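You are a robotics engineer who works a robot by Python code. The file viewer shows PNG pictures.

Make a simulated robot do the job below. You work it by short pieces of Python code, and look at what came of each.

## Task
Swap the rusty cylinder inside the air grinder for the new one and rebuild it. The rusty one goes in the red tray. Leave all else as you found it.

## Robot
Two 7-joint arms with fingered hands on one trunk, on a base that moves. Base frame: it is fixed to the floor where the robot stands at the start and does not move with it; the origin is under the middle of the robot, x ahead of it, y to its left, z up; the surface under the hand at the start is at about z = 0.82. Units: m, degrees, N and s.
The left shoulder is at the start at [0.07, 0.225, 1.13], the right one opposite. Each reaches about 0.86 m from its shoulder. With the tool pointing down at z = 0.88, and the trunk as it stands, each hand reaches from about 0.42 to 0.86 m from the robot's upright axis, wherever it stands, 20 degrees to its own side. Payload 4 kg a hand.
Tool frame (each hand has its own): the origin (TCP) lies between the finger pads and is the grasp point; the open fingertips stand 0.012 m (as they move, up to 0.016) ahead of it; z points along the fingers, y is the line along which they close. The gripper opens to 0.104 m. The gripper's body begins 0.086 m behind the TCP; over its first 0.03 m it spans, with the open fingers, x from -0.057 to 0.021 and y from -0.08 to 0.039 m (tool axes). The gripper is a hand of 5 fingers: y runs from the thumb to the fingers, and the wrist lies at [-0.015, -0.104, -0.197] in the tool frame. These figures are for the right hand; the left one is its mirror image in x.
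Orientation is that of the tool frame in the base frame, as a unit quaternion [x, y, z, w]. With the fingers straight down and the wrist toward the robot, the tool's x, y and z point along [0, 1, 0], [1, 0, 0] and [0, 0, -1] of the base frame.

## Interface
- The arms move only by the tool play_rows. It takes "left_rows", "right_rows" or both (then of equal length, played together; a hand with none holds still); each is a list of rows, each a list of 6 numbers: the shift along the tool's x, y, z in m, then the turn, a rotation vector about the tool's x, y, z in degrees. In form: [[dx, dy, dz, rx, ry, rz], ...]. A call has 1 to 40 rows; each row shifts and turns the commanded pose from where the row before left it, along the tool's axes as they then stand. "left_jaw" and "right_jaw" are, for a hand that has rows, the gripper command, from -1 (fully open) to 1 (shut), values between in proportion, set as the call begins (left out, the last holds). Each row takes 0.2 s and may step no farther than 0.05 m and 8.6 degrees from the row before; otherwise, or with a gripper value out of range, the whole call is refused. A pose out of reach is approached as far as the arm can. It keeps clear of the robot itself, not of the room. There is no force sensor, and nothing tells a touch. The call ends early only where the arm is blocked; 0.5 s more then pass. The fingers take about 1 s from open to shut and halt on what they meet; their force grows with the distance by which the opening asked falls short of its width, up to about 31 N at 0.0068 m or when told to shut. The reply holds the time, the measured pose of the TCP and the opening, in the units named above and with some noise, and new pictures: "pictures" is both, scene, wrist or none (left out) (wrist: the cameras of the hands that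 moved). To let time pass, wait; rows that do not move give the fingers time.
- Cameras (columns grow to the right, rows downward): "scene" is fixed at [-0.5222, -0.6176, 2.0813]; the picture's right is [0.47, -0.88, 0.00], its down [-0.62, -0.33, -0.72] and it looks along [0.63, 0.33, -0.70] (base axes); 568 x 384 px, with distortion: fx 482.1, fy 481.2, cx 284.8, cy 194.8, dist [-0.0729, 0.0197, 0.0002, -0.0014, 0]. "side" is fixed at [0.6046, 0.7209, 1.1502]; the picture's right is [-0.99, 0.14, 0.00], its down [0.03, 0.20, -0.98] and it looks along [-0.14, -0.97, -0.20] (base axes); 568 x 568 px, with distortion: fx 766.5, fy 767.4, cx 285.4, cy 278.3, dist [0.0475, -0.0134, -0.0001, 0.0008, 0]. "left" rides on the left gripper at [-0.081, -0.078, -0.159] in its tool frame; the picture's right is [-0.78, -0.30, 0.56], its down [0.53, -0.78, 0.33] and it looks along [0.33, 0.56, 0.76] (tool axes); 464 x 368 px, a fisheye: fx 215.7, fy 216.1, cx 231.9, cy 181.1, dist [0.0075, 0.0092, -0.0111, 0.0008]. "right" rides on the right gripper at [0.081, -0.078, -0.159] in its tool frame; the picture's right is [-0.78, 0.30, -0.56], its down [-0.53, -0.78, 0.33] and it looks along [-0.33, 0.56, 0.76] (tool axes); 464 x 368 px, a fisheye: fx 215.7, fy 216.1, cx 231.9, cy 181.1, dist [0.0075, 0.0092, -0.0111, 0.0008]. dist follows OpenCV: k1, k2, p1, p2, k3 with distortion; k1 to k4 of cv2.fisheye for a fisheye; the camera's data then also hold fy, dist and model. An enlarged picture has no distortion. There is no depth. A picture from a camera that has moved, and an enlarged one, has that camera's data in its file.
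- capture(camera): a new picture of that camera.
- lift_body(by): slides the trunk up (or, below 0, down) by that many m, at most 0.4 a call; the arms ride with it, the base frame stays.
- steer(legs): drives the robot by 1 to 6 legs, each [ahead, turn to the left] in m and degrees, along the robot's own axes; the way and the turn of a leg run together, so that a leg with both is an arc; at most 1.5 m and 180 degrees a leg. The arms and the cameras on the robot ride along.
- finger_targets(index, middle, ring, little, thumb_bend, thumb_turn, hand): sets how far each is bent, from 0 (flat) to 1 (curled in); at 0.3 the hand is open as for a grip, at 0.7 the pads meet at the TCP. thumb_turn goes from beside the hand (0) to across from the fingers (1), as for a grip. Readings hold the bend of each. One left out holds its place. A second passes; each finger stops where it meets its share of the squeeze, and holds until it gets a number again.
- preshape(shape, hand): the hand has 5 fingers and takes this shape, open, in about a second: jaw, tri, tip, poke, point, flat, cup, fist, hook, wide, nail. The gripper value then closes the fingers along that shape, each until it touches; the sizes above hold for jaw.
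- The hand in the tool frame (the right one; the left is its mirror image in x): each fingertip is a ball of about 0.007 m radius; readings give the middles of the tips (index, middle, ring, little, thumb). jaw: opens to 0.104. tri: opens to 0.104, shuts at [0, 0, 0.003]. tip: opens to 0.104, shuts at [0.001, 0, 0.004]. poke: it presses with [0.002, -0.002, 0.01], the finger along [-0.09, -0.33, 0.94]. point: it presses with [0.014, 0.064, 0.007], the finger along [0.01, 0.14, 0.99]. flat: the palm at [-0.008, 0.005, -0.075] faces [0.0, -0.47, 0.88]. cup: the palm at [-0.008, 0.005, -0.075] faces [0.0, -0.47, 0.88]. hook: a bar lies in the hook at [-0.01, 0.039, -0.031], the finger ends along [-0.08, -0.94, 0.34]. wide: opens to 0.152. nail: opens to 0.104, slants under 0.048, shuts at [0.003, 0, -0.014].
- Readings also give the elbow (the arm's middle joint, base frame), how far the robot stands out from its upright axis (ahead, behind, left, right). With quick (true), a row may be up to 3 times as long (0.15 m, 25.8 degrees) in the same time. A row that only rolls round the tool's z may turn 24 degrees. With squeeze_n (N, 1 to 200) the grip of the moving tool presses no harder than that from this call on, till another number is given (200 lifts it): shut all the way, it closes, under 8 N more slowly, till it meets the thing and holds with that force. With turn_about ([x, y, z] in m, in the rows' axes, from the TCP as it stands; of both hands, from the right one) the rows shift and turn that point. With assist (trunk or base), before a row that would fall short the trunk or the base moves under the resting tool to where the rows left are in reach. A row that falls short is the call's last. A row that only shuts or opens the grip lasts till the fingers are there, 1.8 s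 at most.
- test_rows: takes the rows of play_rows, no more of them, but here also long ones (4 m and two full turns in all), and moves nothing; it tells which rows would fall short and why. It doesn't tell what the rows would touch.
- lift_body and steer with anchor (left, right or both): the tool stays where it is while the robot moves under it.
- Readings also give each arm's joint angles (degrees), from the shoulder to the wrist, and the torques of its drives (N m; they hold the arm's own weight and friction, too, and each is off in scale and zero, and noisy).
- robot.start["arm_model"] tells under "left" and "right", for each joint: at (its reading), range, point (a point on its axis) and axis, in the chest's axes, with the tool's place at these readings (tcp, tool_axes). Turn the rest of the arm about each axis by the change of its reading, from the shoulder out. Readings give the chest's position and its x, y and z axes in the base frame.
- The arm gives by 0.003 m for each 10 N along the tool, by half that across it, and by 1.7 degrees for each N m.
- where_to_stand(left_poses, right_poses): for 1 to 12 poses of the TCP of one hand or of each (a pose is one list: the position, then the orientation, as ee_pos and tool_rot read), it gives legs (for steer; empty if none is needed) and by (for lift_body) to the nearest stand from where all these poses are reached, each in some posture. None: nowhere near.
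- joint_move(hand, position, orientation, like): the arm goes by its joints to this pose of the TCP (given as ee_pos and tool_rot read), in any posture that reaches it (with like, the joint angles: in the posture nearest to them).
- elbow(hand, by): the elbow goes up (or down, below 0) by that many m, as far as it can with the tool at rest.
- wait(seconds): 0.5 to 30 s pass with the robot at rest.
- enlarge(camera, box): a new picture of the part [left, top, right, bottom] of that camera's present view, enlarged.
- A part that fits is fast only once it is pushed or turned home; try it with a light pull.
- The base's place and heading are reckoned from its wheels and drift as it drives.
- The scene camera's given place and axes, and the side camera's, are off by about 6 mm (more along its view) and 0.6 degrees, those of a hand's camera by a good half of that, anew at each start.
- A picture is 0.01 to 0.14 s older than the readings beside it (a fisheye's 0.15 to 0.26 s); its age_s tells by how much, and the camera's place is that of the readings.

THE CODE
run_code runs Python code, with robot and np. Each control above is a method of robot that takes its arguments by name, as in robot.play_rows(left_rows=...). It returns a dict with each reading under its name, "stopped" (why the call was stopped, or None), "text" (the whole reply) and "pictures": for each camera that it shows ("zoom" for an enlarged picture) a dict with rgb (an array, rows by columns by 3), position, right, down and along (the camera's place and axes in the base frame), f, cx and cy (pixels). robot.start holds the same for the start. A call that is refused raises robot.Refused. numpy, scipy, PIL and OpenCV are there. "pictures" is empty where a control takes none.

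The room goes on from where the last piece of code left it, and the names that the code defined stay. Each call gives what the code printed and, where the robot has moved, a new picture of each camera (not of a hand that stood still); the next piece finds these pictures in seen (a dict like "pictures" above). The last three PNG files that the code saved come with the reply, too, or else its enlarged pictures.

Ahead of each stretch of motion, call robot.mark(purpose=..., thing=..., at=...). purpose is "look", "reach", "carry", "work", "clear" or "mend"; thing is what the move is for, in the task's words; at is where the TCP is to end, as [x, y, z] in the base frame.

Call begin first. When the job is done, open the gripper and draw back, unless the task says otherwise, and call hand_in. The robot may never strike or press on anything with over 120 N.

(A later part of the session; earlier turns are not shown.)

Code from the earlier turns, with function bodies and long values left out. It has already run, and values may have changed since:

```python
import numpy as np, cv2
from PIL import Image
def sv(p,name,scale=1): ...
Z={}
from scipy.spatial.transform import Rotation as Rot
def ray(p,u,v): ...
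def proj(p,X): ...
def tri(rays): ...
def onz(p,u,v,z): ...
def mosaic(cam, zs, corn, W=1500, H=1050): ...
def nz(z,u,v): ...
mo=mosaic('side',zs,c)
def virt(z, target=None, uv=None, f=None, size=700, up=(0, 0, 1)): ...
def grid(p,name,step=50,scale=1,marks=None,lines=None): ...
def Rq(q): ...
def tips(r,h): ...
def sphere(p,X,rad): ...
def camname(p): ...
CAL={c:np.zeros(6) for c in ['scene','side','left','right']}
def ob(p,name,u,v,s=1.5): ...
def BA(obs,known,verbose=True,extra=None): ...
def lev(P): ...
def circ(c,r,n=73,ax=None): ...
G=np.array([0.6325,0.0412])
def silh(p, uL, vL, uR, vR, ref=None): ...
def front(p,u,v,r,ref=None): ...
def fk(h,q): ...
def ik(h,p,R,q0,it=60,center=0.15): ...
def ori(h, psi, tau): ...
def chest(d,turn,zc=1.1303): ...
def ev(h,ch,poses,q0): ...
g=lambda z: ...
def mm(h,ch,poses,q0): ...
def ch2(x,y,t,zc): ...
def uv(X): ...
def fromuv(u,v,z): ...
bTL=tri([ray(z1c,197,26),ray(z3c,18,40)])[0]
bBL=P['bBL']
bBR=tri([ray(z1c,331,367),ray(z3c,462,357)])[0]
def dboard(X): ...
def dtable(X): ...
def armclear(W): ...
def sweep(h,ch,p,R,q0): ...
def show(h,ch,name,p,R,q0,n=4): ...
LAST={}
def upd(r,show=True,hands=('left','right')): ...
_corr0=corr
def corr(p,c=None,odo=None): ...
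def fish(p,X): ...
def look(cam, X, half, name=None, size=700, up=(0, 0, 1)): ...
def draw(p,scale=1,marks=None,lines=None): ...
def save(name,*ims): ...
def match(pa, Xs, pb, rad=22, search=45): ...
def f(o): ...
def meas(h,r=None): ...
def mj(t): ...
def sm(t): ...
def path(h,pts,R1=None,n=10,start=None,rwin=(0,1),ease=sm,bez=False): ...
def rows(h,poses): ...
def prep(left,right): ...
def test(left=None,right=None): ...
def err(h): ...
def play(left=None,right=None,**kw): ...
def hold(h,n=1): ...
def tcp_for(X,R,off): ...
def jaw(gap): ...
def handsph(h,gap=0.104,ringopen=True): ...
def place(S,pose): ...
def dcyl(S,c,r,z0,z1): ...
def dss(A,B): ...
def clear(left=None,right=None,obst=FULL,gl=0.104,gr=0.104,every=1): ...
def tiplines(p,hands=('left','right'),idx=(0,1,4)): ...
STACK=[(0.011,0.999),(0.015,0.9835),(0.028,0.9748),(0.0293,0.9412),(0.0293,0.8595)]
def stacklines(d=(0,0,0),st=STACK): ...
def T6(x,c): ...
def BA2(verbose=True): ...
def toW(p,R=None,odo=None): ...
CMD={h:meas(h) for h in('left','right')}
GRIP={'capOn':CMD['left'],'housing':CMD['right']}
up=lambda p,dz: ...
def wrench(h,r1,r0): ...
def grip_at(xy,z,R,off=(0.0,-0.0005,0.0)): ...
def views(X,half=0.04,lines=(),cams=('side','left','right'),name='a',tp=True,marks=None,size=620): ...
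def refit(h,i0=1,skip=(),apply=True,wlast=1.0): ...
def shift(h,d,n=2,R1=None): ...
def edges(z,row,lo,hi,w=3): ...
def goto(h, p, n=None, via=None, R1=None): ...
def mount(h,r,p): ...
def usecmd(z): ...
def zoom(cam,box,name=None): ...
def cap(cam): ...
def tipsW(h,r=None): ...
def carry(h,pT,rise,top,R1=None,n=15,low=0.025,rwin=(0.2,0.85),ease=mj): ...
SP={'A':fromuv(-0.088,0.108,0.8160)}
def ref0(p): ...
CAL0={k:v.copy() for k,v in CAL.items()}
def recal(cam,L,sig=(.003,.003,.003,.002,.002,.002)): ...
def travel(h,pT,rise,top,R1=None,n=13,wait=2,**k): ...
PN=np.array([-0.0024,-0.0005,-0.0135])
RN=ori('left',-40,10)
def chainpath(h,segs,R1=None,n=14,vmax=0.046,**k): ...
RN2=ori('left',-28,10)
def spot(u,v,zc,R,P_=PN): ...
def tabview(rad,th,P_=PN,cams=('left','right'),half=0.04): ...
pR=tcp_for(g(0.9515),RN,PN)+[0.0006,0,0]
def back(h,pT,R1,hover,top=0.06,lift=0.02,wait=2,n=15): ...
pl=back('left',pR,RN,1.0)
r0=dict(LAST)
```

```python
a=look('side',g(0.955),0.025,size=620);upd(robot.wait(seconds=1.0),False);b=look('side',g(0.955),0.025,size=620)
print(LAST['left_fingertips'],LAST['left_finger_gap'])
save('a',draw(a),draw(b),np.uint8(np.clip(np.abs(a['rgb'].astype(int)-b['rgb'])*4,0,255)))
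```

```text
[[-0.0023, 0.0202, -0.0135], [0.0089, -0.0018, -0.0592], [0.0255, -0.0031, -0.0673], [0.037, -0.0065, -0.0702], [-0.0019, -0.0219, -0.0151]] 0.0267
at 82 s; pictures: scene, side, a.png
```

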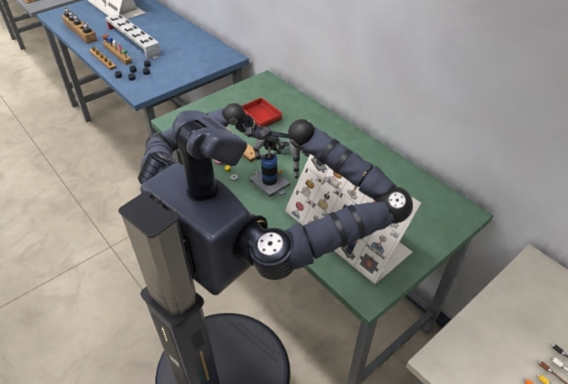

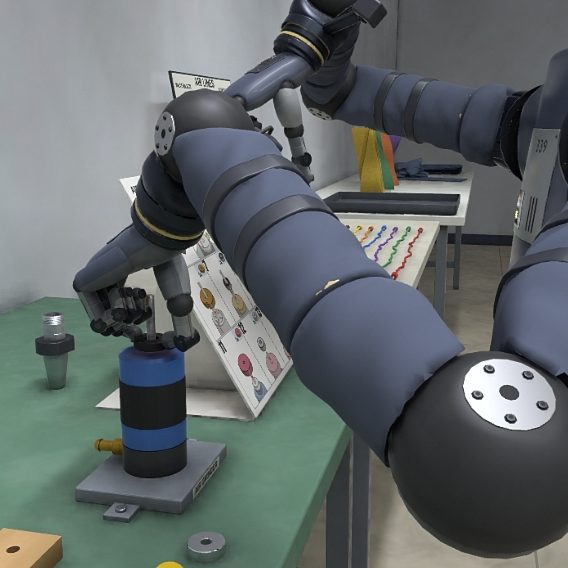

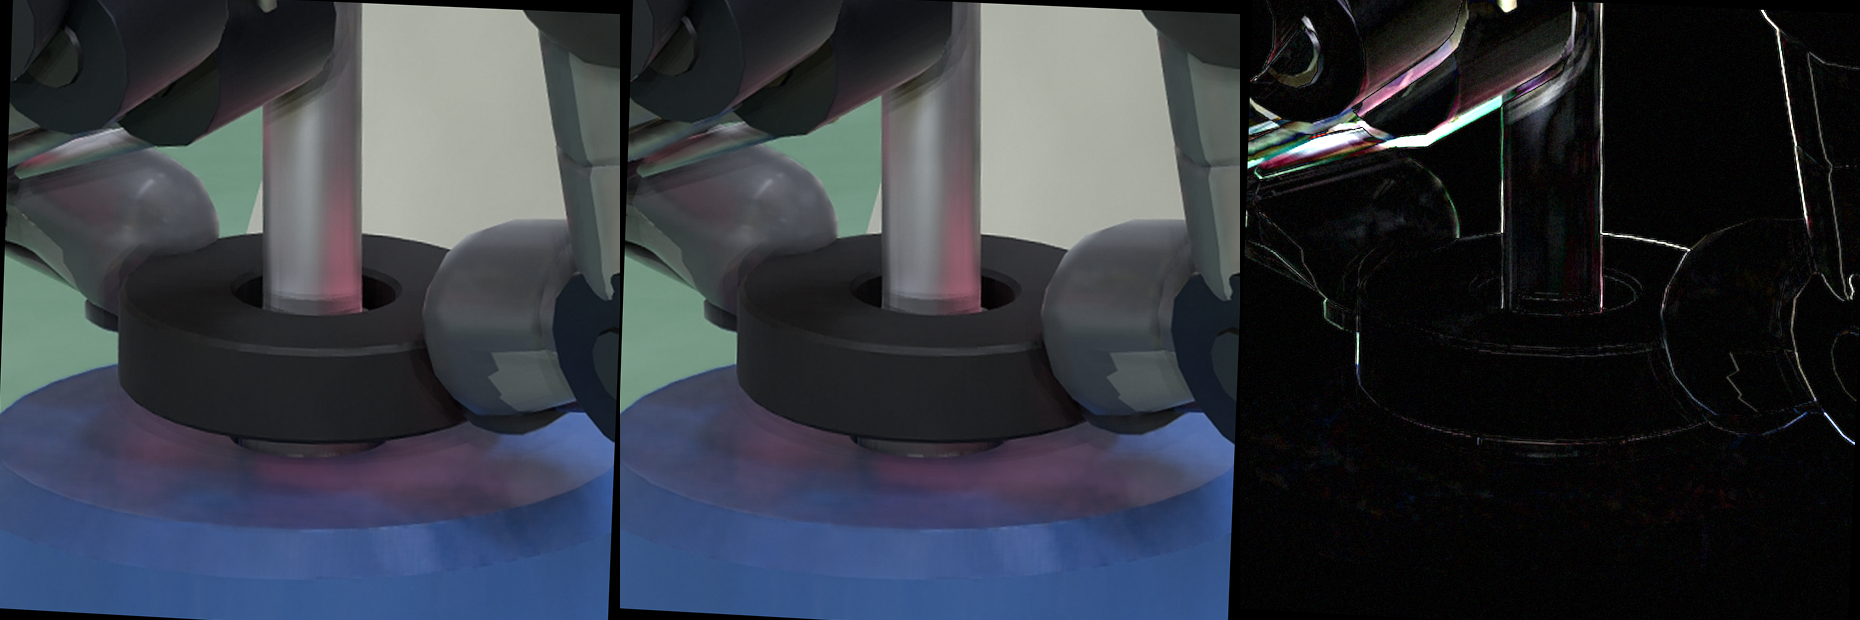

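```python
SP['R']=spot(-0.075,0.328,0.8143,RN2)
p0=CMD['left'][0]
pl=chainpath('left',[[up(p0,0.052)],[up(p0,0.10),up(SP['R'],0.22),up(SP['R'],0.025)],[SP['R']]],RN2,n=20,ease=mj,rwin=(0.3,0.85))
print(CMD['right'][0],err('right'))
RV=CMD['right'][1]
pHs=tcp_for(g(0.932),RV,[0,0.0003,0.0035])
p1=CMD['right'][0]
pr=hold('right',9)+chainpath('right',[[[pHs[0],pHs[1],1.09],up(pHs,0.07)],[pHs]],None,n=14,ease=mj)
OB3=[(G,0.03,0.82,0.945),(G,0.004,0.94,0.997)]
clear(pl,pr,obst=OB3,gl=0.03,gr=0.075,every=2);test(pl,pr)
```

```text
[ 0.51488482 -0.13378565  1.08516303] (array([ 0.3,  1.1, -0.3]), array([ 0.09,  0.01, -0.15]))
 0 hands  121 | L [0.632 0.04  0.943] board  119 table  110 obst  -12 | R [ 0.515 -0.134  1.085] board   60 table  254 obst  182
 2 hands  120 | L [0.632 0.04  0.954] board  119 table  121 obst   -3 | R [ 0.515 -0.134  1.085] board   60 table  254 obst  182
 4 hands  123 | L [0.632 0.04  0.989] board  119 table  156 obst    9 | R [ 0.515 -0.134  1.085] board   60 table  254 obst  182
 6 hands  172 | L [0.64  0.086 1.017] board  169 table  184 obst   27 | R [ 0.515 -0.134  1.085] board   60 table  254 obst  182
 8 hands  247 | L [0.653 0.166 1.016] board  250 table  182 obst  100 | R [ 0.515 -0.134  1.085] board   60 table  254 obst  182
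10 hands  320 | L [0.668 0.253 0.993] board  338 table  160 obst  169 | R [ 0.519 -0.128  1.085] board   58 table  254 obst  176
12 hands  355 | L [0.68  0.326 0.948] board  412 table  114 obst  236 | R [ 0.54  -0.096  1.085] board   50 table  254 obst  143
14 hands  338 | L [0.686 0.365 0.888] board  447 table   55 obst  273 | R [ 0.58  -0.037  1.079] board   67 table  247 obst   89
16 hands  291 | L [0.687 0.373 0.84 ] board  444 table    7 obst  275 | R [0.622 0.026 1.047] board  116 table  216 obst   47
18 hands  264 | L [0.687 0.373 0.818] board  440 table   -8 obst  271 | R [0.632 0.041 0.981] board  108 table  150 obst   29
20 hands  249 | L [0.687 0.373 0.814] board  439 table   -8 obst  270 | R [0.632 0.041 0.943] board   97 table  111 obst    6
22 hands  246 | L [0.687 0.373 0.814] board  439 table   -8 obst  270 | R [0.632 0.041 0.935] board   95 table  104 obst    5
left_rows 23 max step 0.0458 1.55
right_rows 23 max step 0.0418 0.0
every row is in reach
left fingertips at the last pose, as now bent (base frame): [[0.706, 0.368, 0.828], [0.696, 0.395, 0.871], [0.702, 0.411, 0.875], [0.706, 0.423, 0.876], [0.669, 0.388, 0.829]]
right fingertips at the last pose, as now bent (base frame): [[0.685, 0.072, 0.933], [0.692, 0.056, 0.932], [0.636, 0.019, 0.991], [0.638, 0.008, 0.998], [0.577, 0.024, 0.935]]
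at 82 s; pictures: scene, side
```

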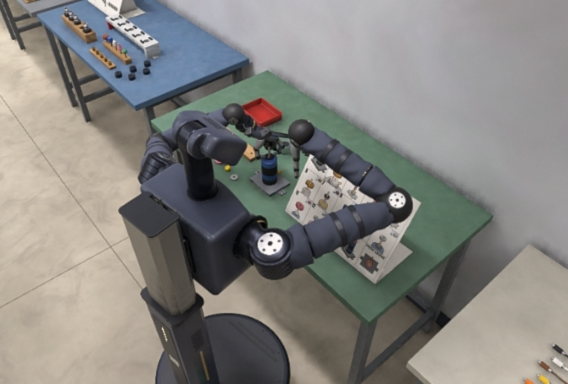

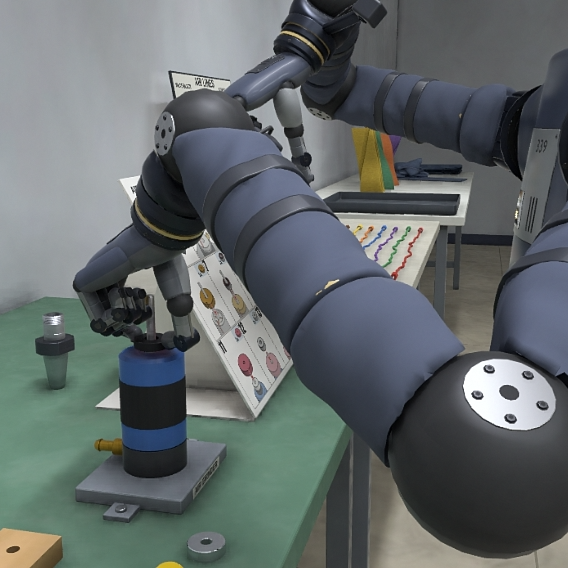

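```python
GRIP['park']=CMD['right'];CALpark=CAL['right'].copy()
robot.mark(purpose='carry',thing='ring',at=SP['R'].tolist())
r=play(pl,pr,right_jaw=jaw(0.076));GRIP['R_table']=CMD['left']
c0=CMD['left'][0]+CMD['left'][1]@PN
a=look('left',[c0[0],c0[1],0.825],0.04,size=600);b=look('right',g(0.945),0.06,size=600);c=look('side',g(0.945),0.06,size=600)
save('a',draw(a,lines=[circ([c0[0],c0[1],0.829],0.016),circ([c0[0],c0[1],0.8208],0.016)]),*[draw(p,lines=stacklines(st=STACK[3:4])+tiplines(p,('right',))) for p in(b,c)])
```

```text
left at [0.6887 0.3722 0.8162] err [ 1.3 -0.8  1.9] [ 0.04 -0.07 -0.07] gap 0.0256 
   q [16.6, 90.5, -39.5, 88.2, 121.9, -36.9, -33.1] elbow [0.3341, 0.504, 1.1274] 
   tq [10.35, 18.9, 4.09, -1.55, 0.07, 0.37, 0.15] 
   tips [[-0.0023, 0.0199, -0.0129], [0.0089, -0.0018, -0.0592], [0.0255, -0.0031, -0.0673], [0.037, -0.0065, -0.0702], [-0.0019, -0.0219, -0.0151]]
right at [0.6324 0.0408 0.9357] err [ 0.2 -0.3  0.2] [ 0.09  0.01 -0.15] gap 0.0765 
   q [90.1, -0.5, -89.9, 91.8, -122.6, 72.0, -115.9] elbow [0.4638, -0.3039, 1.1332] 
   tq [15.25, -0.64, 8.16, -0.36, -0.65, -0.32, -0.09] 
   tips [[0.009, 0.0453, 0.0039], [-0.0087, 0.0459, 0.0041], [-0.0251, -0.0069, -0.0552], [-0.0366, -0.0079, -0.0608], [-0.0002, -0.0466, 0.0024]]
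t 87.3 chest z 1.1314
["left joints allow a turn about the tool's z of: [130.0, -10.0]", "right joints allow a turn about the tool's z of: [60.0, -40.0]"]
at 87 s; pictures: scene, right, left, side, a.png
```

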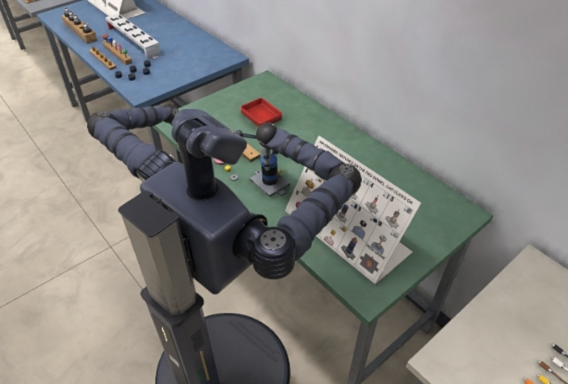

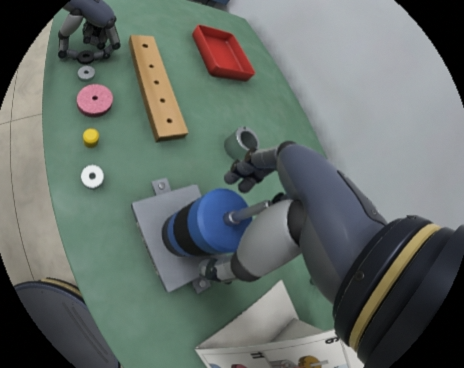

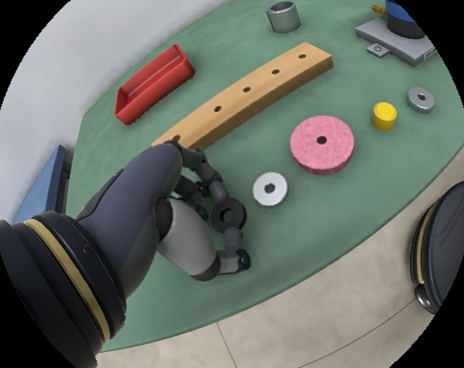

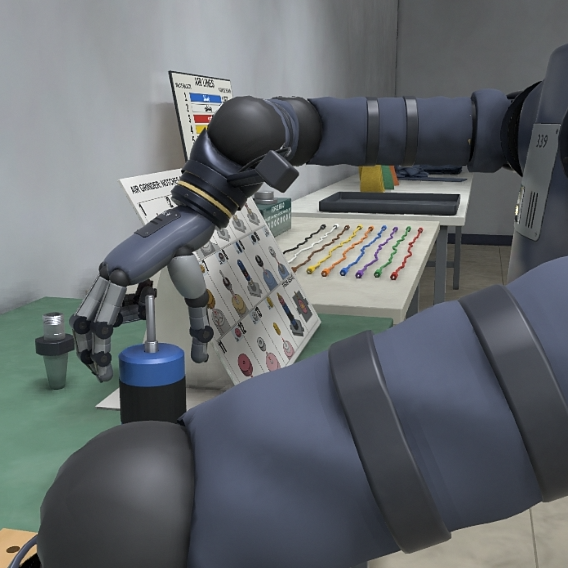

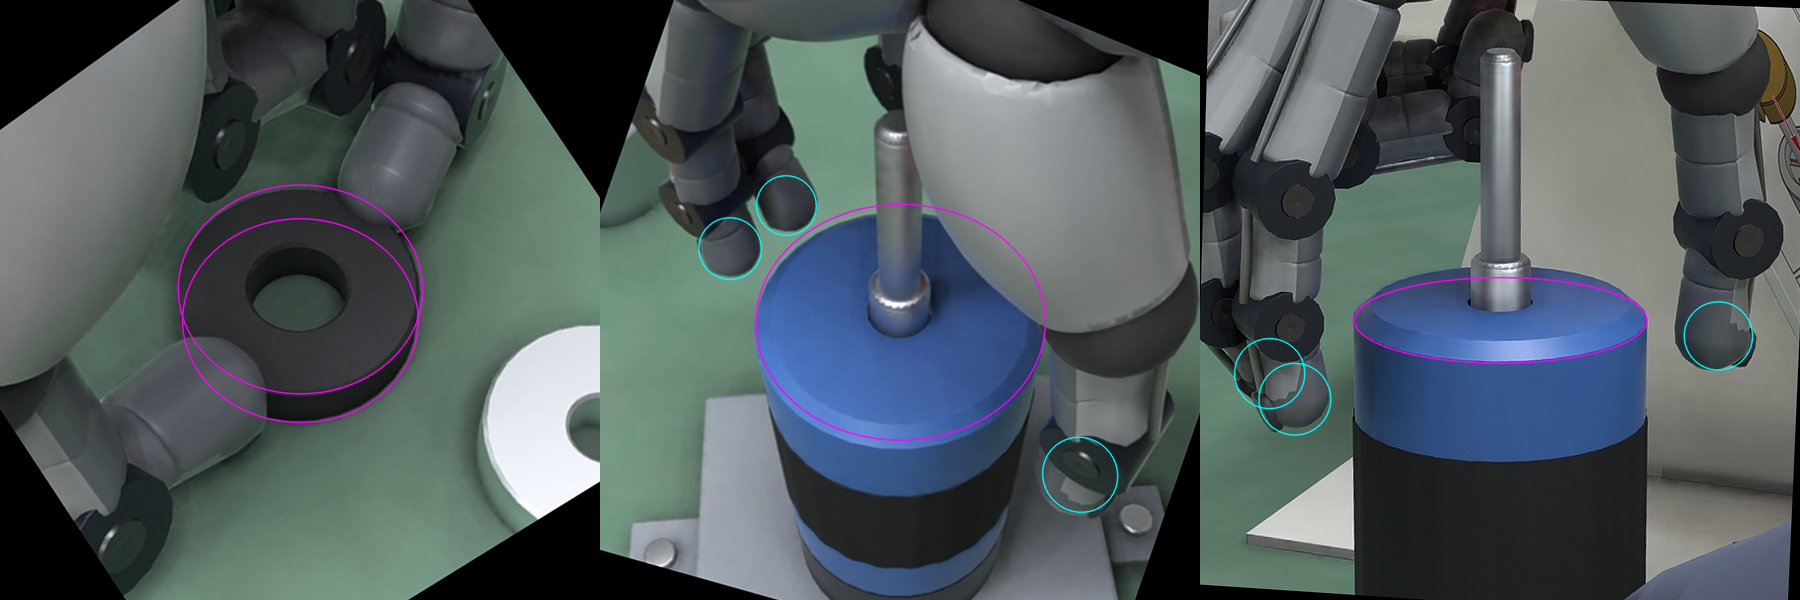

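```python
RN3=ori('left',-40,15);pWait=np.array([0.69,0.20,1.0])
p0=CMD['left'][0]
pl=hold('left',2)+chainpath('left',[[up(p0,0.02)],[up(p0,0.15),pWait]],RN3,n=11,ease=mj,rwin=(0.2,1))
robot.mark(purpose='reach',thing='grinder housing',at=CMD['right'][0].tolist())
r=play(pl,shift('right',[-0.001,0,-0.0005],1),left_jaw=jaw(0.04),right_jaw=1,squeeze_n=20);r0=dict(LAST);GRIP['H_on']=CMD['right']
robot.mark(purpose='carry',thing='grinder housing',at=up(CMD['right'][0],0.005).tolist())
r=play(None,shift('right',[0,0,0.005],2));print(wrench('right',LAST,r0))
a=look('side',g(0.905),0.075,size=620);b=look('left',g(0.905),0.075,size=620);c=look('right',g(0.945),0.06,size=620)
save('a',*[draw(p,lines=stacklines((0,0,0.005),st=STACK[3:])) for p in(a,b,c)])
```

```text
left at [0.6894 0.2012 1.001 ] err [-0.6  1.2  1. ] [ 0.02 -0.17  0.03] gap 0.0413 
   q [44.8, 69.0, -21.8, 101.1, 94.6, -80.3, 1.7] elbow [0.4098, 0.4589, 1.051] 
   tq [16.98, 10.07, 4.57, -0.09, 0.19, 0.62, 0.15] 
   tips [[-0.0023, 0.0265, -0.0146], [0.009, -0.0032, -0.0463], [0.0246, -0.0071, -0.0558], [0.0364, -0.008, -0.0616], [-0.0011, -0.0281, -0.0149]]
right at [0.6325 0.0407 0.9346] err [ 1.3 -0.4 -0.4] [ 0.09  0.01 -0.15] gap 0.0481 
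   q [90.5, -0.4, -89.6, 92.0, -122.2, 72.3, -116.0] elbow [0.4628, -0.3054, 1.1291] 
   tq [14.48, -0.55, 7.76, 0.11, -0.38, -0.28, -0.05] 
   tips [[0.0097, 0.0333, 0.0047], [-0.009, 0.0313, 0.0037], [-0.0248, -0.0053, -0.0646], [-0.0367, -0.0045, -0.0708], [0.0, -0.0322, 0.0035]]
t 90.4 chest z 1.128
["left joints allow a turn about the tool's z of: [90.0, -190.0]", "right joints allow a turn about the tool's z of: [60.0, -40.0]"]
right at [0.6329 0.0411 0.9365] err [ 1.7  0.  -3.5] [-0.09  0.14 -0.15] gap 0.0479 
   q [90.7, -0.3, -89.4, 92.1, -121.9, 72.5, -116.1] elbow [0.4638, -0.3067, 1.1333] 
   tq [18.46, -0.18, 11.0, -0.11, -1.07, -0.59, 0.07] 
   tips [[0.0097, 0.0333, 0.0047], [-0.009, 0.0313, 0.0037], [-0.0248, -0.0053, -0.0646], [-0.0367, -0.0045, -0.0708], [0.0, -0.0322, 0.0035]]
t 91.0 chest z 1.1272
["right joints allow a turn about the tool's z of: [60.0, -40.0]"]
(array([ 0.1, -0.4,  8.8]), array([-0.05,  0.06, -0.09]))
at 91 s; pictures: scene, right, left, side, a.png
```

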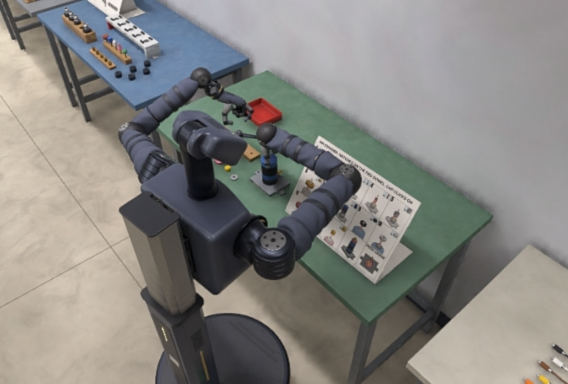

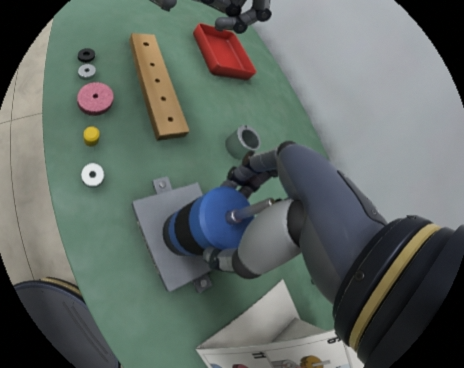

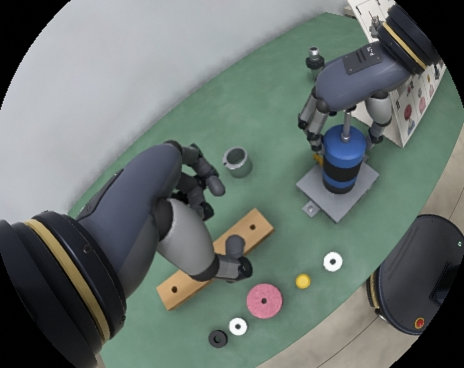

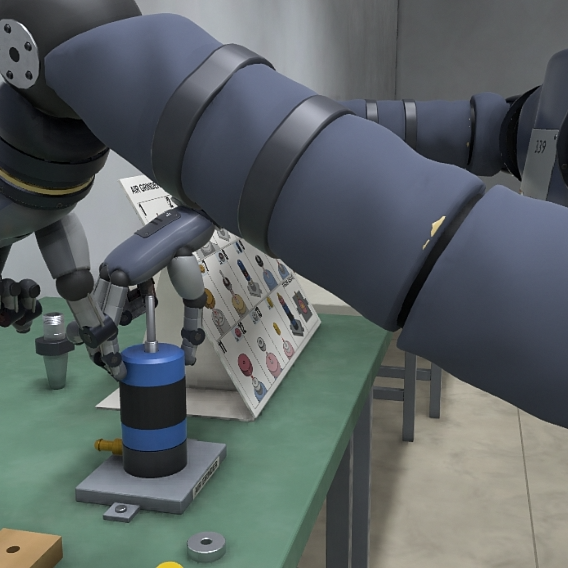

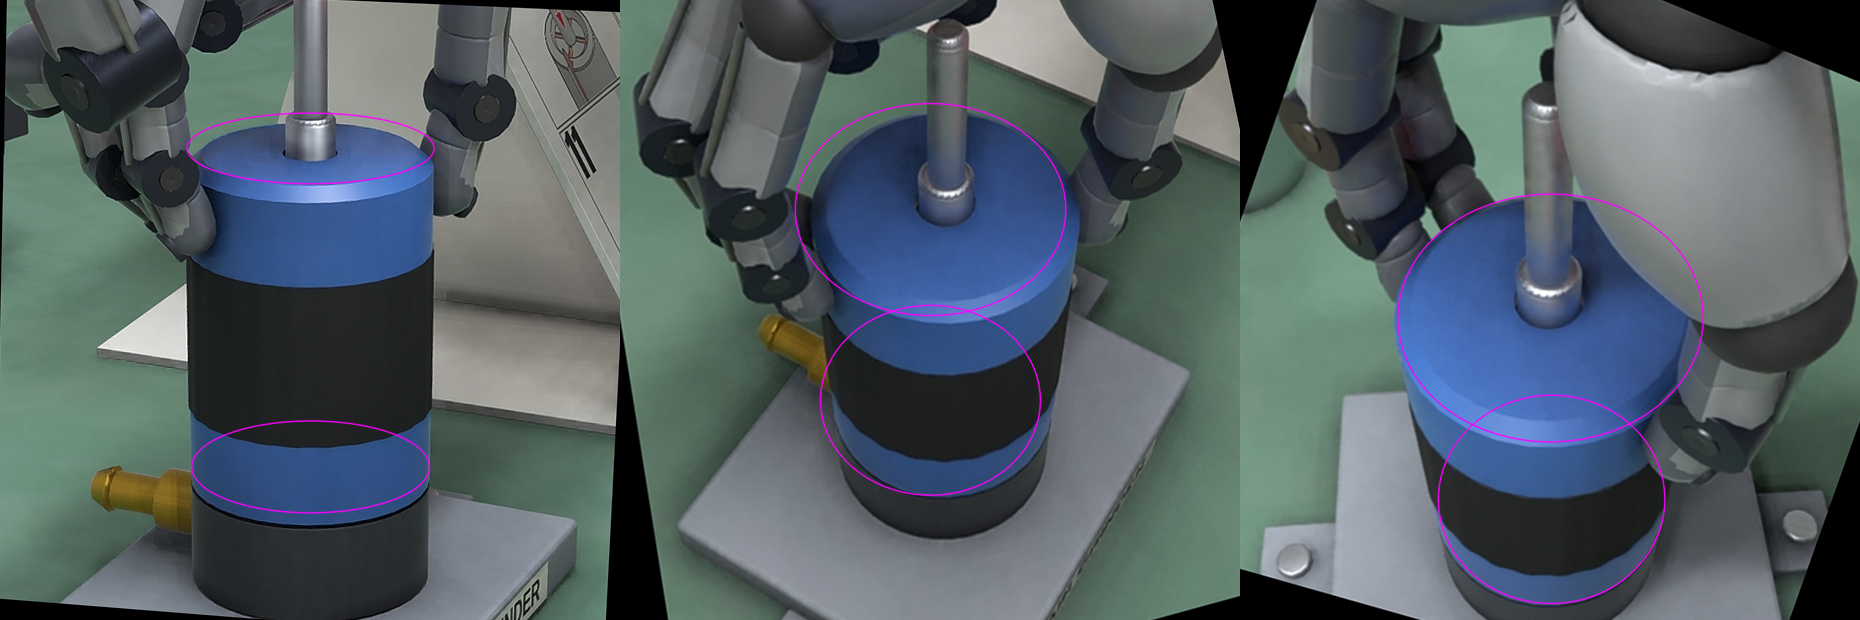

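```python
zoom('side',[108,400,203,495],'s4c')
def vedges(z,col,lo,hi,w=6):
    im=z['rgb'].astype(float)[:,col-w:col+w+1].mean(1);gq=np.linalg.norm(np.gradient(im,axis=0),axis=1)
    i=lo+gq[lo:hi].argmax();ww=gq[i-2:i+3];return round(float((ww*np.arange(i-2,i+3)).sum()/ww.sum()),1)
for k in('s4b','s4c'): print(k,[vedges(Z[k],c_,120,200) for c_ in(110,270,440)],[vedges(Z[k],c_,230,320) for c_ in(110,270,440)])
zoom('side',[70,400,230,530],'s3c')
for k in('s3','s3b','s3c'): print(k,[vedges(Z[k],c_,120,175) for c_ in(200,300,390)])
save('a',Z['s4b']['rgb'],Z['s4c']['rgb'])
Image.fromarray(mo[420:725,625:915]).resize((870,915),Image.LANCZOS).save('b.png')
```

```text
s4b [158.5, 177.7, 135.0] [278.0, 304.1, 258.7]
s4c [158.0, 177.8, 135.5] [278.0, 304.2, 253.4]
s3 [148.0, 158.9, 136.9]
s3b [147.9, 158.8, 136.8]
s3c [148.4, 158.9, 137.3]
at 91 s; pictures: a.png, b.png
```

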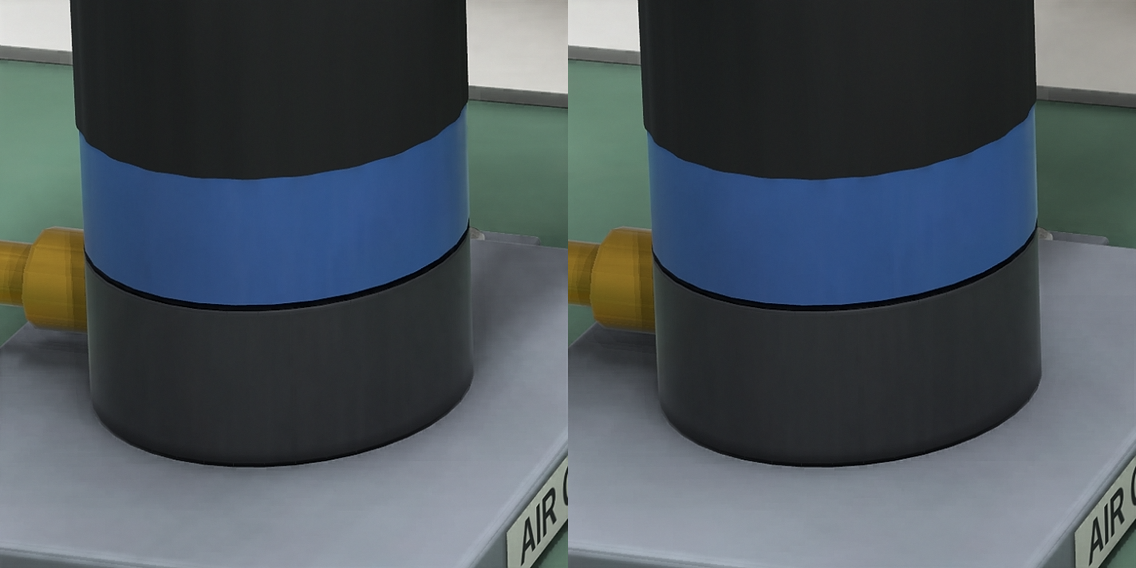

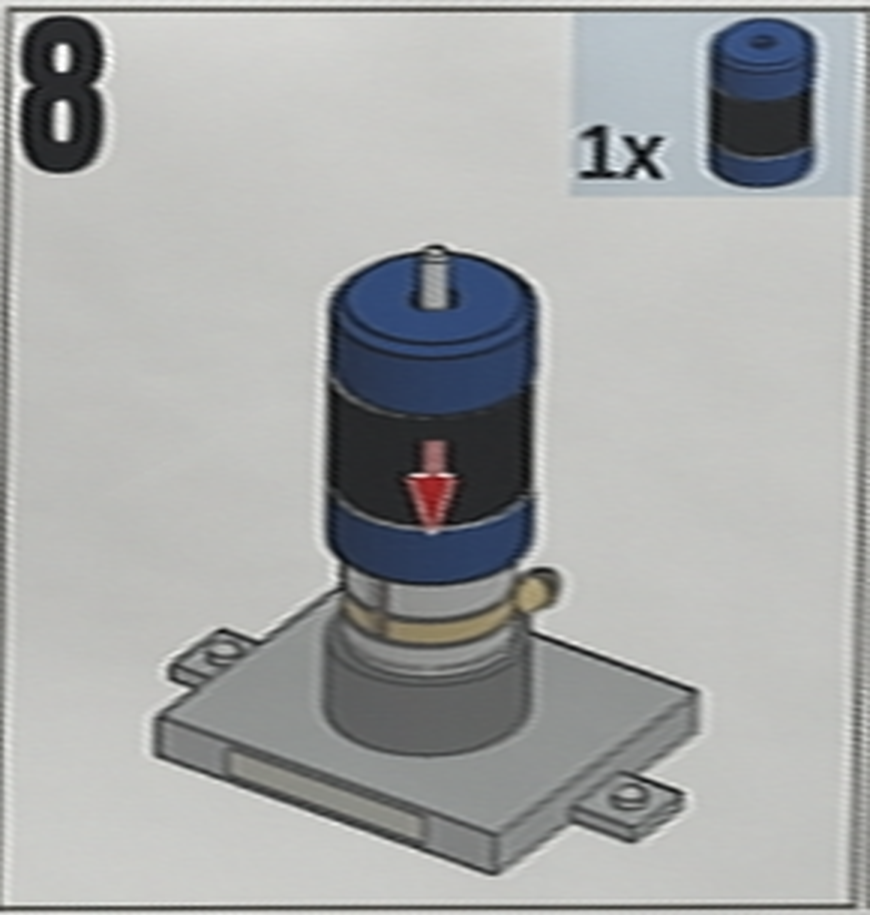

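```python
def boardpt(s_,t_): return bBL+s_*(bBR-bBL)+t_*(bTL-bBL)
nb=np.cross(bBR-bBL,bTL-bBL);nb/=np.linalg.norm(nb)
def panel(cam,s0,s1,t0,t1,W=620):
    c_=boardpt((s0+s1)/2,(t0+t1)/2);p=corr(cap(cam));Q=np.array([boardpt(s0,t1),boardpt(s1,t1),boardpt(s1,t0),boardpt(s0,t0)])
    B=fish(p,Q);lo=np.maximum(B.min(0),0);hi=np.minimum(B.max(0),p['rgb'].shape[1::-1]);z=zoom(cam,[lo[0],lo[1],hi[0],hi[1]])
    Hm=cv2.getPerspectiveTransform(np.float32([[0,0],[W,0],[W,W],[0,W]]),np.float32(proj(corr(z),Q)))
    return cv2.warpPerspective(z['rgb'],Hm,(W,W),flags=cv2.INTER_CUBIC|cv2.WARP_INVERSE_MAP)
save('a',panel('side',0.02,0.225,0.59,0.9),panel('side',0.215,0.42,0.59,0.9),panel('side',0.41,0.615,0.59,0.9))
save('b',panel('side',0.41,0.615,0.3,0.61),panel('side',0.6,0.81,0.0,0.32),panel('side',0.8,1.0,0.59,0.9))
```

```text
at 91 s; pictures: a.png, b.png
```

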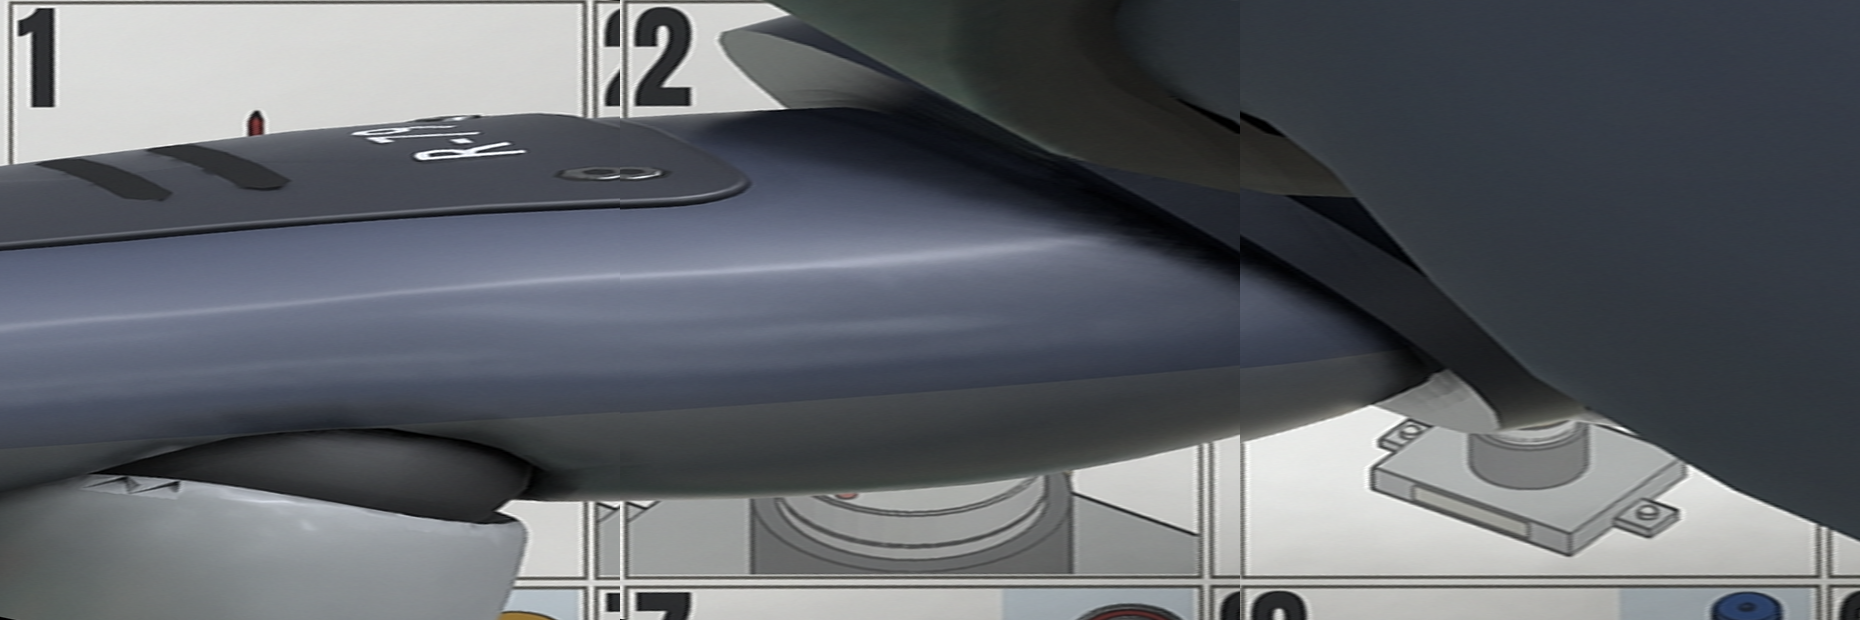

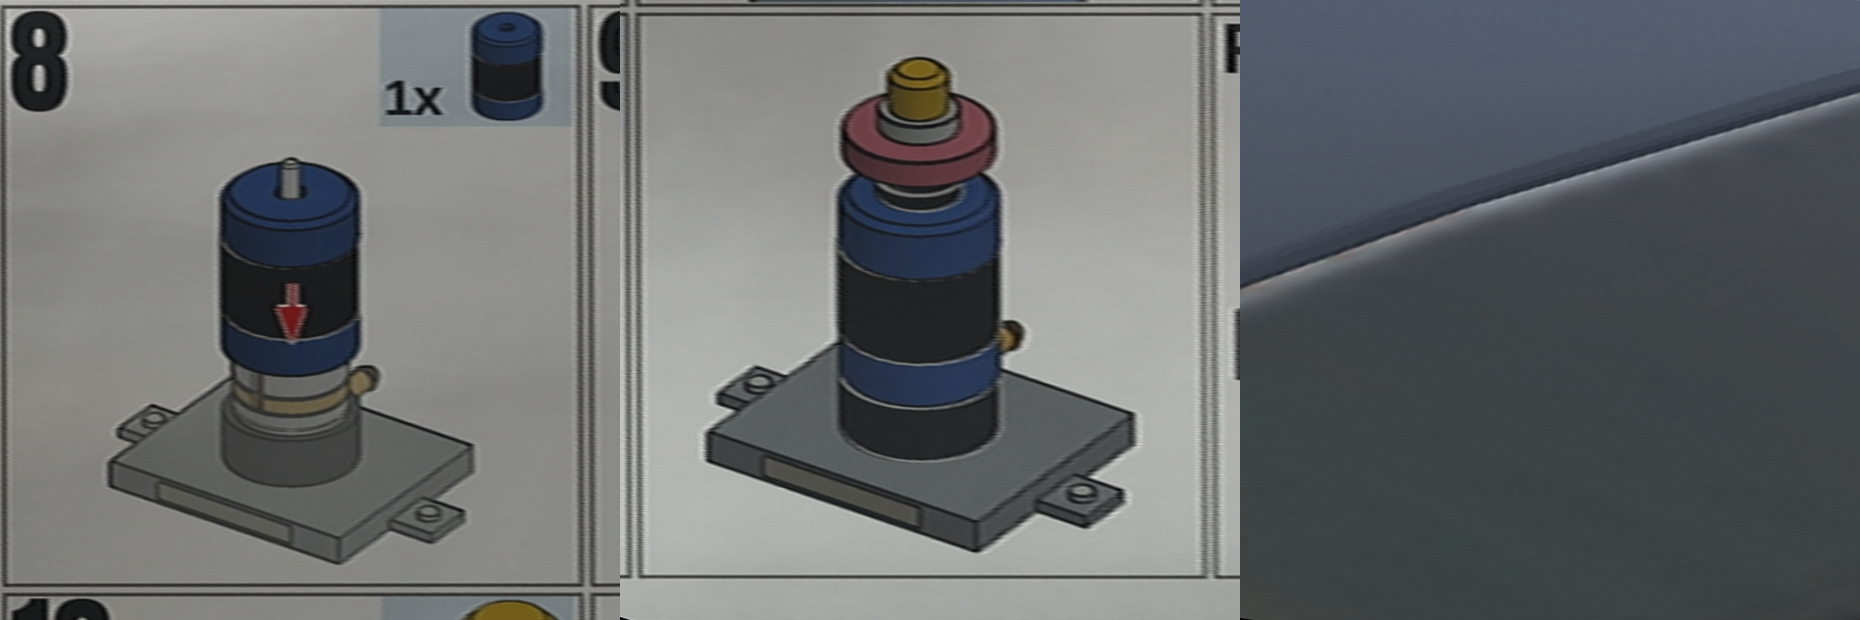

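```python
def panel_from(z,s0,s1,t0,t1,W=620):
    Q=np.array([boardpt(s0,t1),boardpt(s1,t1),boardpt(s1,t0),boardpt(s0,t0)])
    Hm=cv2.getPerspectiveTransform(np.float32([[0,0],[W,0],[W,W],[0,W]]),np.float32(proj(_corr0(z,CAL0[z['cam']]),Q)))
    return cv2.warpPerspective(z['rgb'],Hm,(W,W),flags=cv2.INTER_CUBIC|cv2.WARP_INVERSE_MAP)
save('a',panel_from(Z['z2'],0.02,0.225,0.59,0.9),np.array(Image.fromarray(mo[115:420,333:628]).resize((620,620),Image.LANCZOS)))
ims=[]
for cam in('left','scene'):
    try: ims+=[panel(cam,0.02,0.225,0.59,0.9,460),panel(cam,0.215,0.42,0.59,0.9,460)]
    except Exception as e: print(cam,e)
save('b',*ims)
```

```text
at 91 s; pictures: a.png, b.png
```

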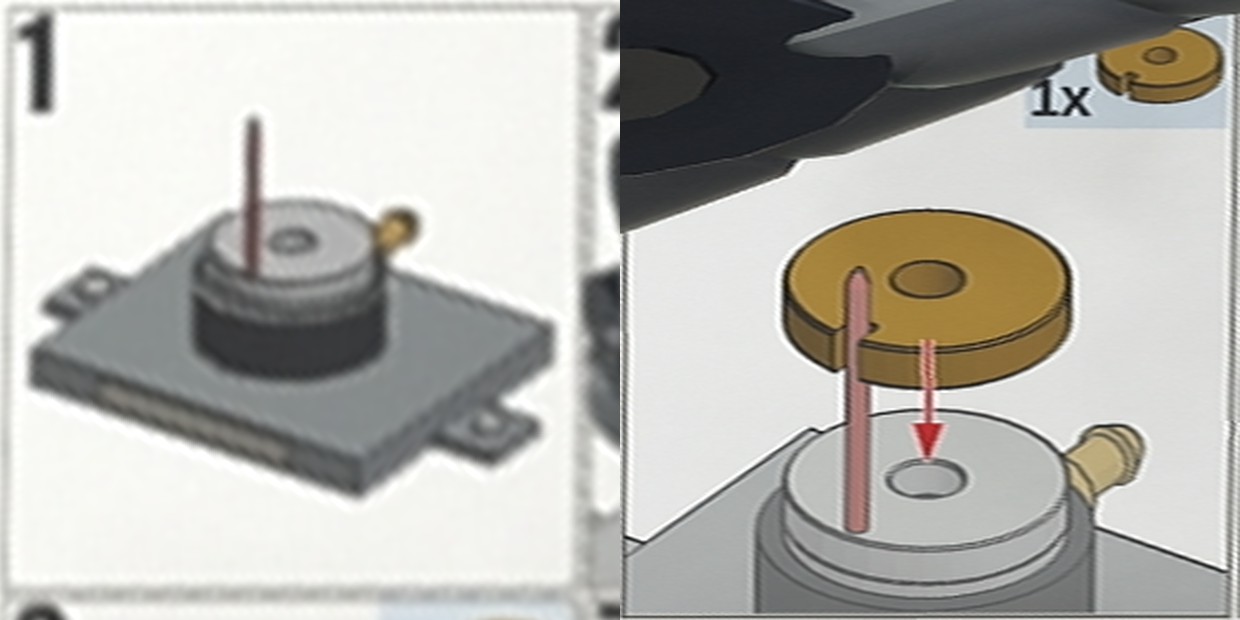

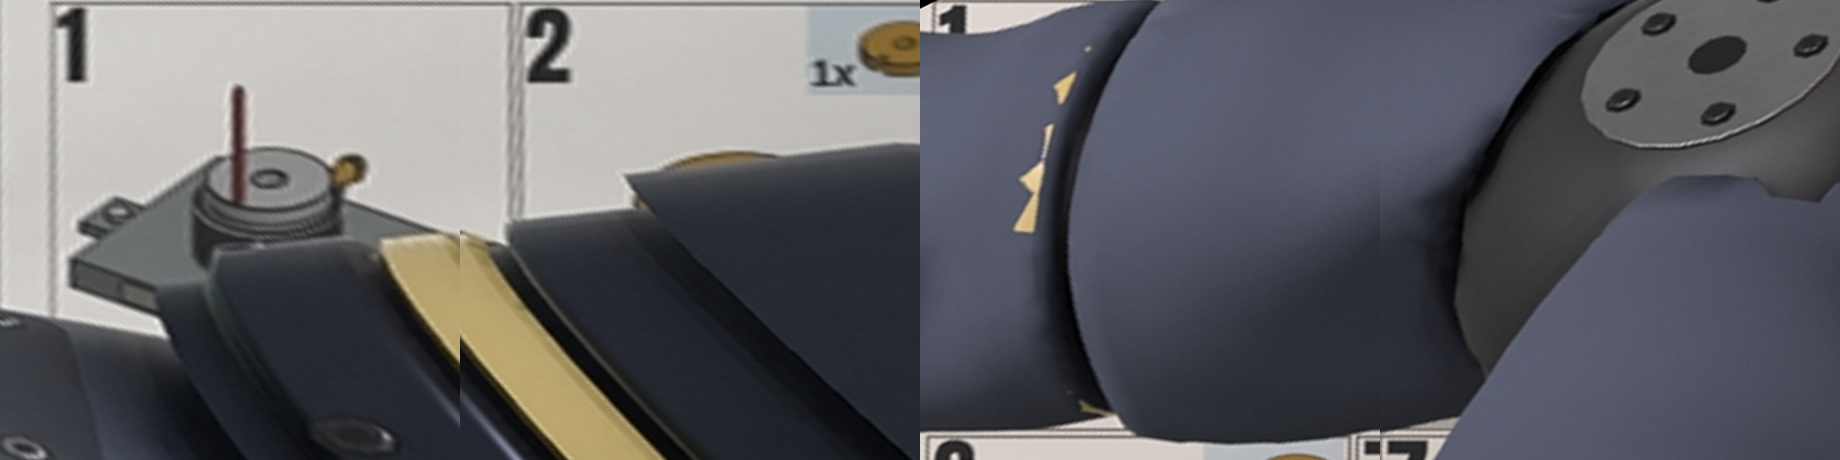

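```python
robot.mark(purpose='work',thing='grinder housing',at=up(CMD['right'][0],0.006).tolist())
r=play(None,shift('right',[0,0,0.006],3),squeeze_n=30);print(wrench('right',LAST,r0))
zoom('side',[108,400,203,495],'s4d')
for k in('s4b','s4d'): print(k,[vedges(Z[k],c_,60,200) for c_ in(110,270,440)])
a=look('side',g(0.905),0.075,size=568)
save('a',Z['s4d']['rgb'],draw(a))
```

```text
right at [0.632  0.0406 0.9377] err [ 0.8 -0.5 -8.3] [-0.12  0.3   0.01] gap 0.0422 
   q [90.9, -0.3, -89.3, 92.2, -121.5, 72.6, -116.3] elbow [0.4602, -0.3074, 1.1319] 
   tq [25.75, 0.3, 17.22, -1.62, -2.51, -1.5, 0.16] 
   tips [[0.0094, 0.0323, 0.0036], [-0.009, 0.0313, 0.0037], [-0.0253, -0.0032, -0.0649], [-0.0367, -0.0045, -0.0708], [0.0, -0.0322, 0.0035]]
t 91.9 chest z 1.1266
["right joints allow a turn about the tool's z of: [60.0, -40.0]"]
(array([ 5.5,  1.9, 25.1]), array([-0.57,  0.99, -0.04]))
s4b [158.5, 177.7, 135.0]
s4d [158.6, 177.7, 134.9]
at 92 s; pictures: scene, right, side, a.png
```

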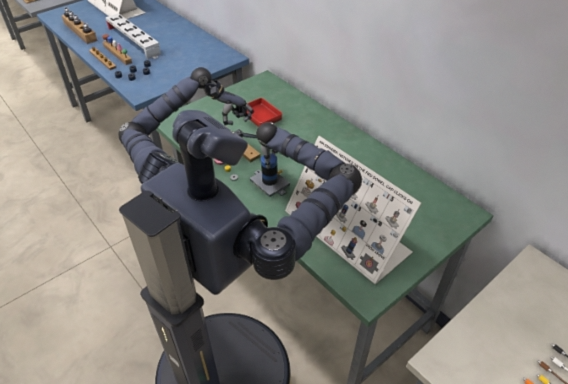

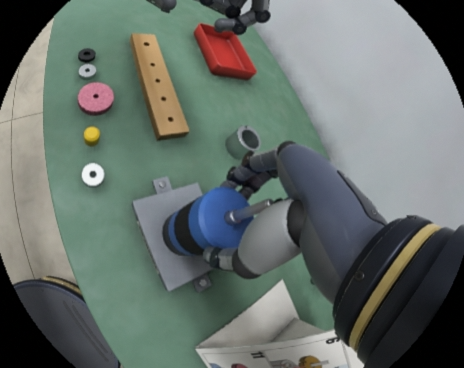

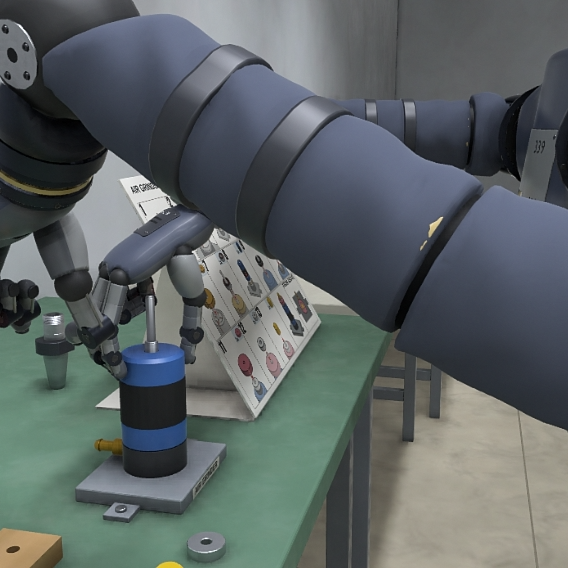

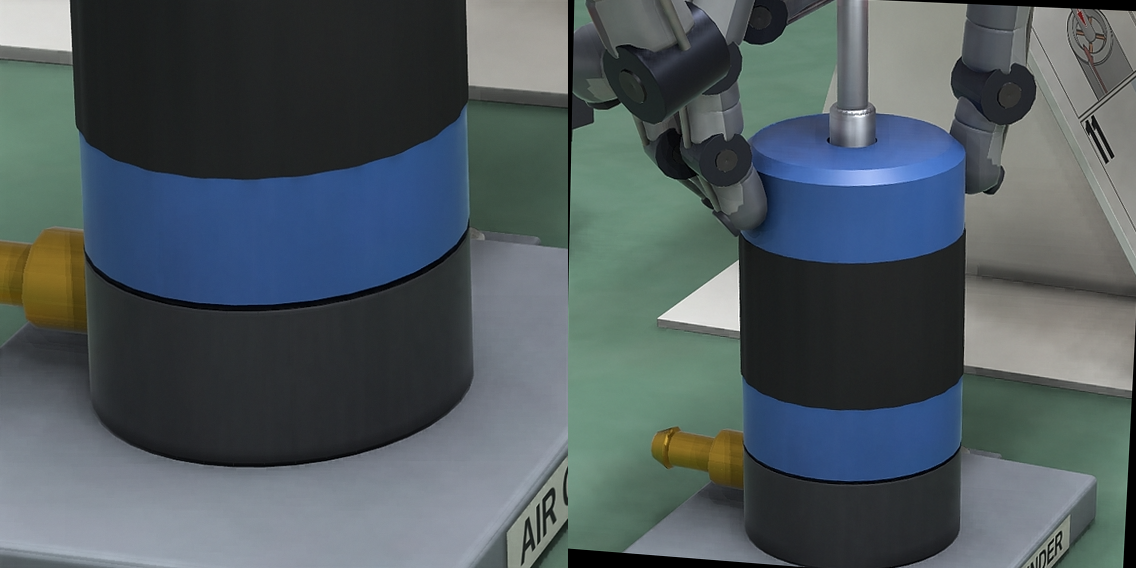

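```python
def yaw(h,deg,about=None,dz=0,n=2,start=None):
    p,R=start or CMD[h];c_=np.array(g(p[2])) if about is None else np.array([about[0],about[1],p[2]]);out=[]
    for t in sm(np.arange(1,n+1)/n):
        Rz=Rot.from_euler('z',deg*t,degrees=True).as_matrix();out.append((c_+Rz@(p-c_)+[0,0,dz*t],Rz@R))
    return out
zoom('side',[108,385,203,480],'k0')
robot.mark(purpose='work',thing='grinder housing',at=up(CMD['right'][0],-0.007).tolist())
ps=shift('right',[0,0,-0.007],2);ps+=yaw('right',7,n=3,start=ps[-1])
r=play(None,ps);print(wrench('right',LAST,r0))
zoom('side',[108,385,203,480],'k1')
def enh(z): return np.uint8(np.clip(z['rgb'].astype(float)*3.0,0,255))
save('a',enh(Z['k0']),enh(Z['k1']),np.uint8(np.clip(np.abs(Z['k0']['rgb'].astype(int)-Z['k1']['rgb'])*6,0,255)))
```

```text
right at [0.6344 0.0395 0.9356] err [ 3.2 -1.4 -3.4] [-0.22  0.21 -0.6 ] gap 0.0424 
   q [90.5, 1.1, -89.2, 92.0, -119.5, 68.7, -123.8] elbow [0.46, -0.3136, 1.1309] 
   tq [18.67, -1.8, 11.96, 0.36, -0.64, -1.42, -0.2] 
   tips [[0.008, 0.0331, 0.0038], [-0.01, 0.031, 0.0038], [-0.0253, -0.0032, -0.0649], [-0.0367, -0.0045, -0.0708], [0.0043, -0.0327, 0.0036]]
t 93.4 chest z 1.1268
["right joints allow a turn about the tool's z of: [70.0, -30.0]"]
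(array([ 1.9,  2.7, 10.4]), array([-0.28,  0.8 ,  0.49]))
at 93 s; pictures: scene, right, side, a.png
```

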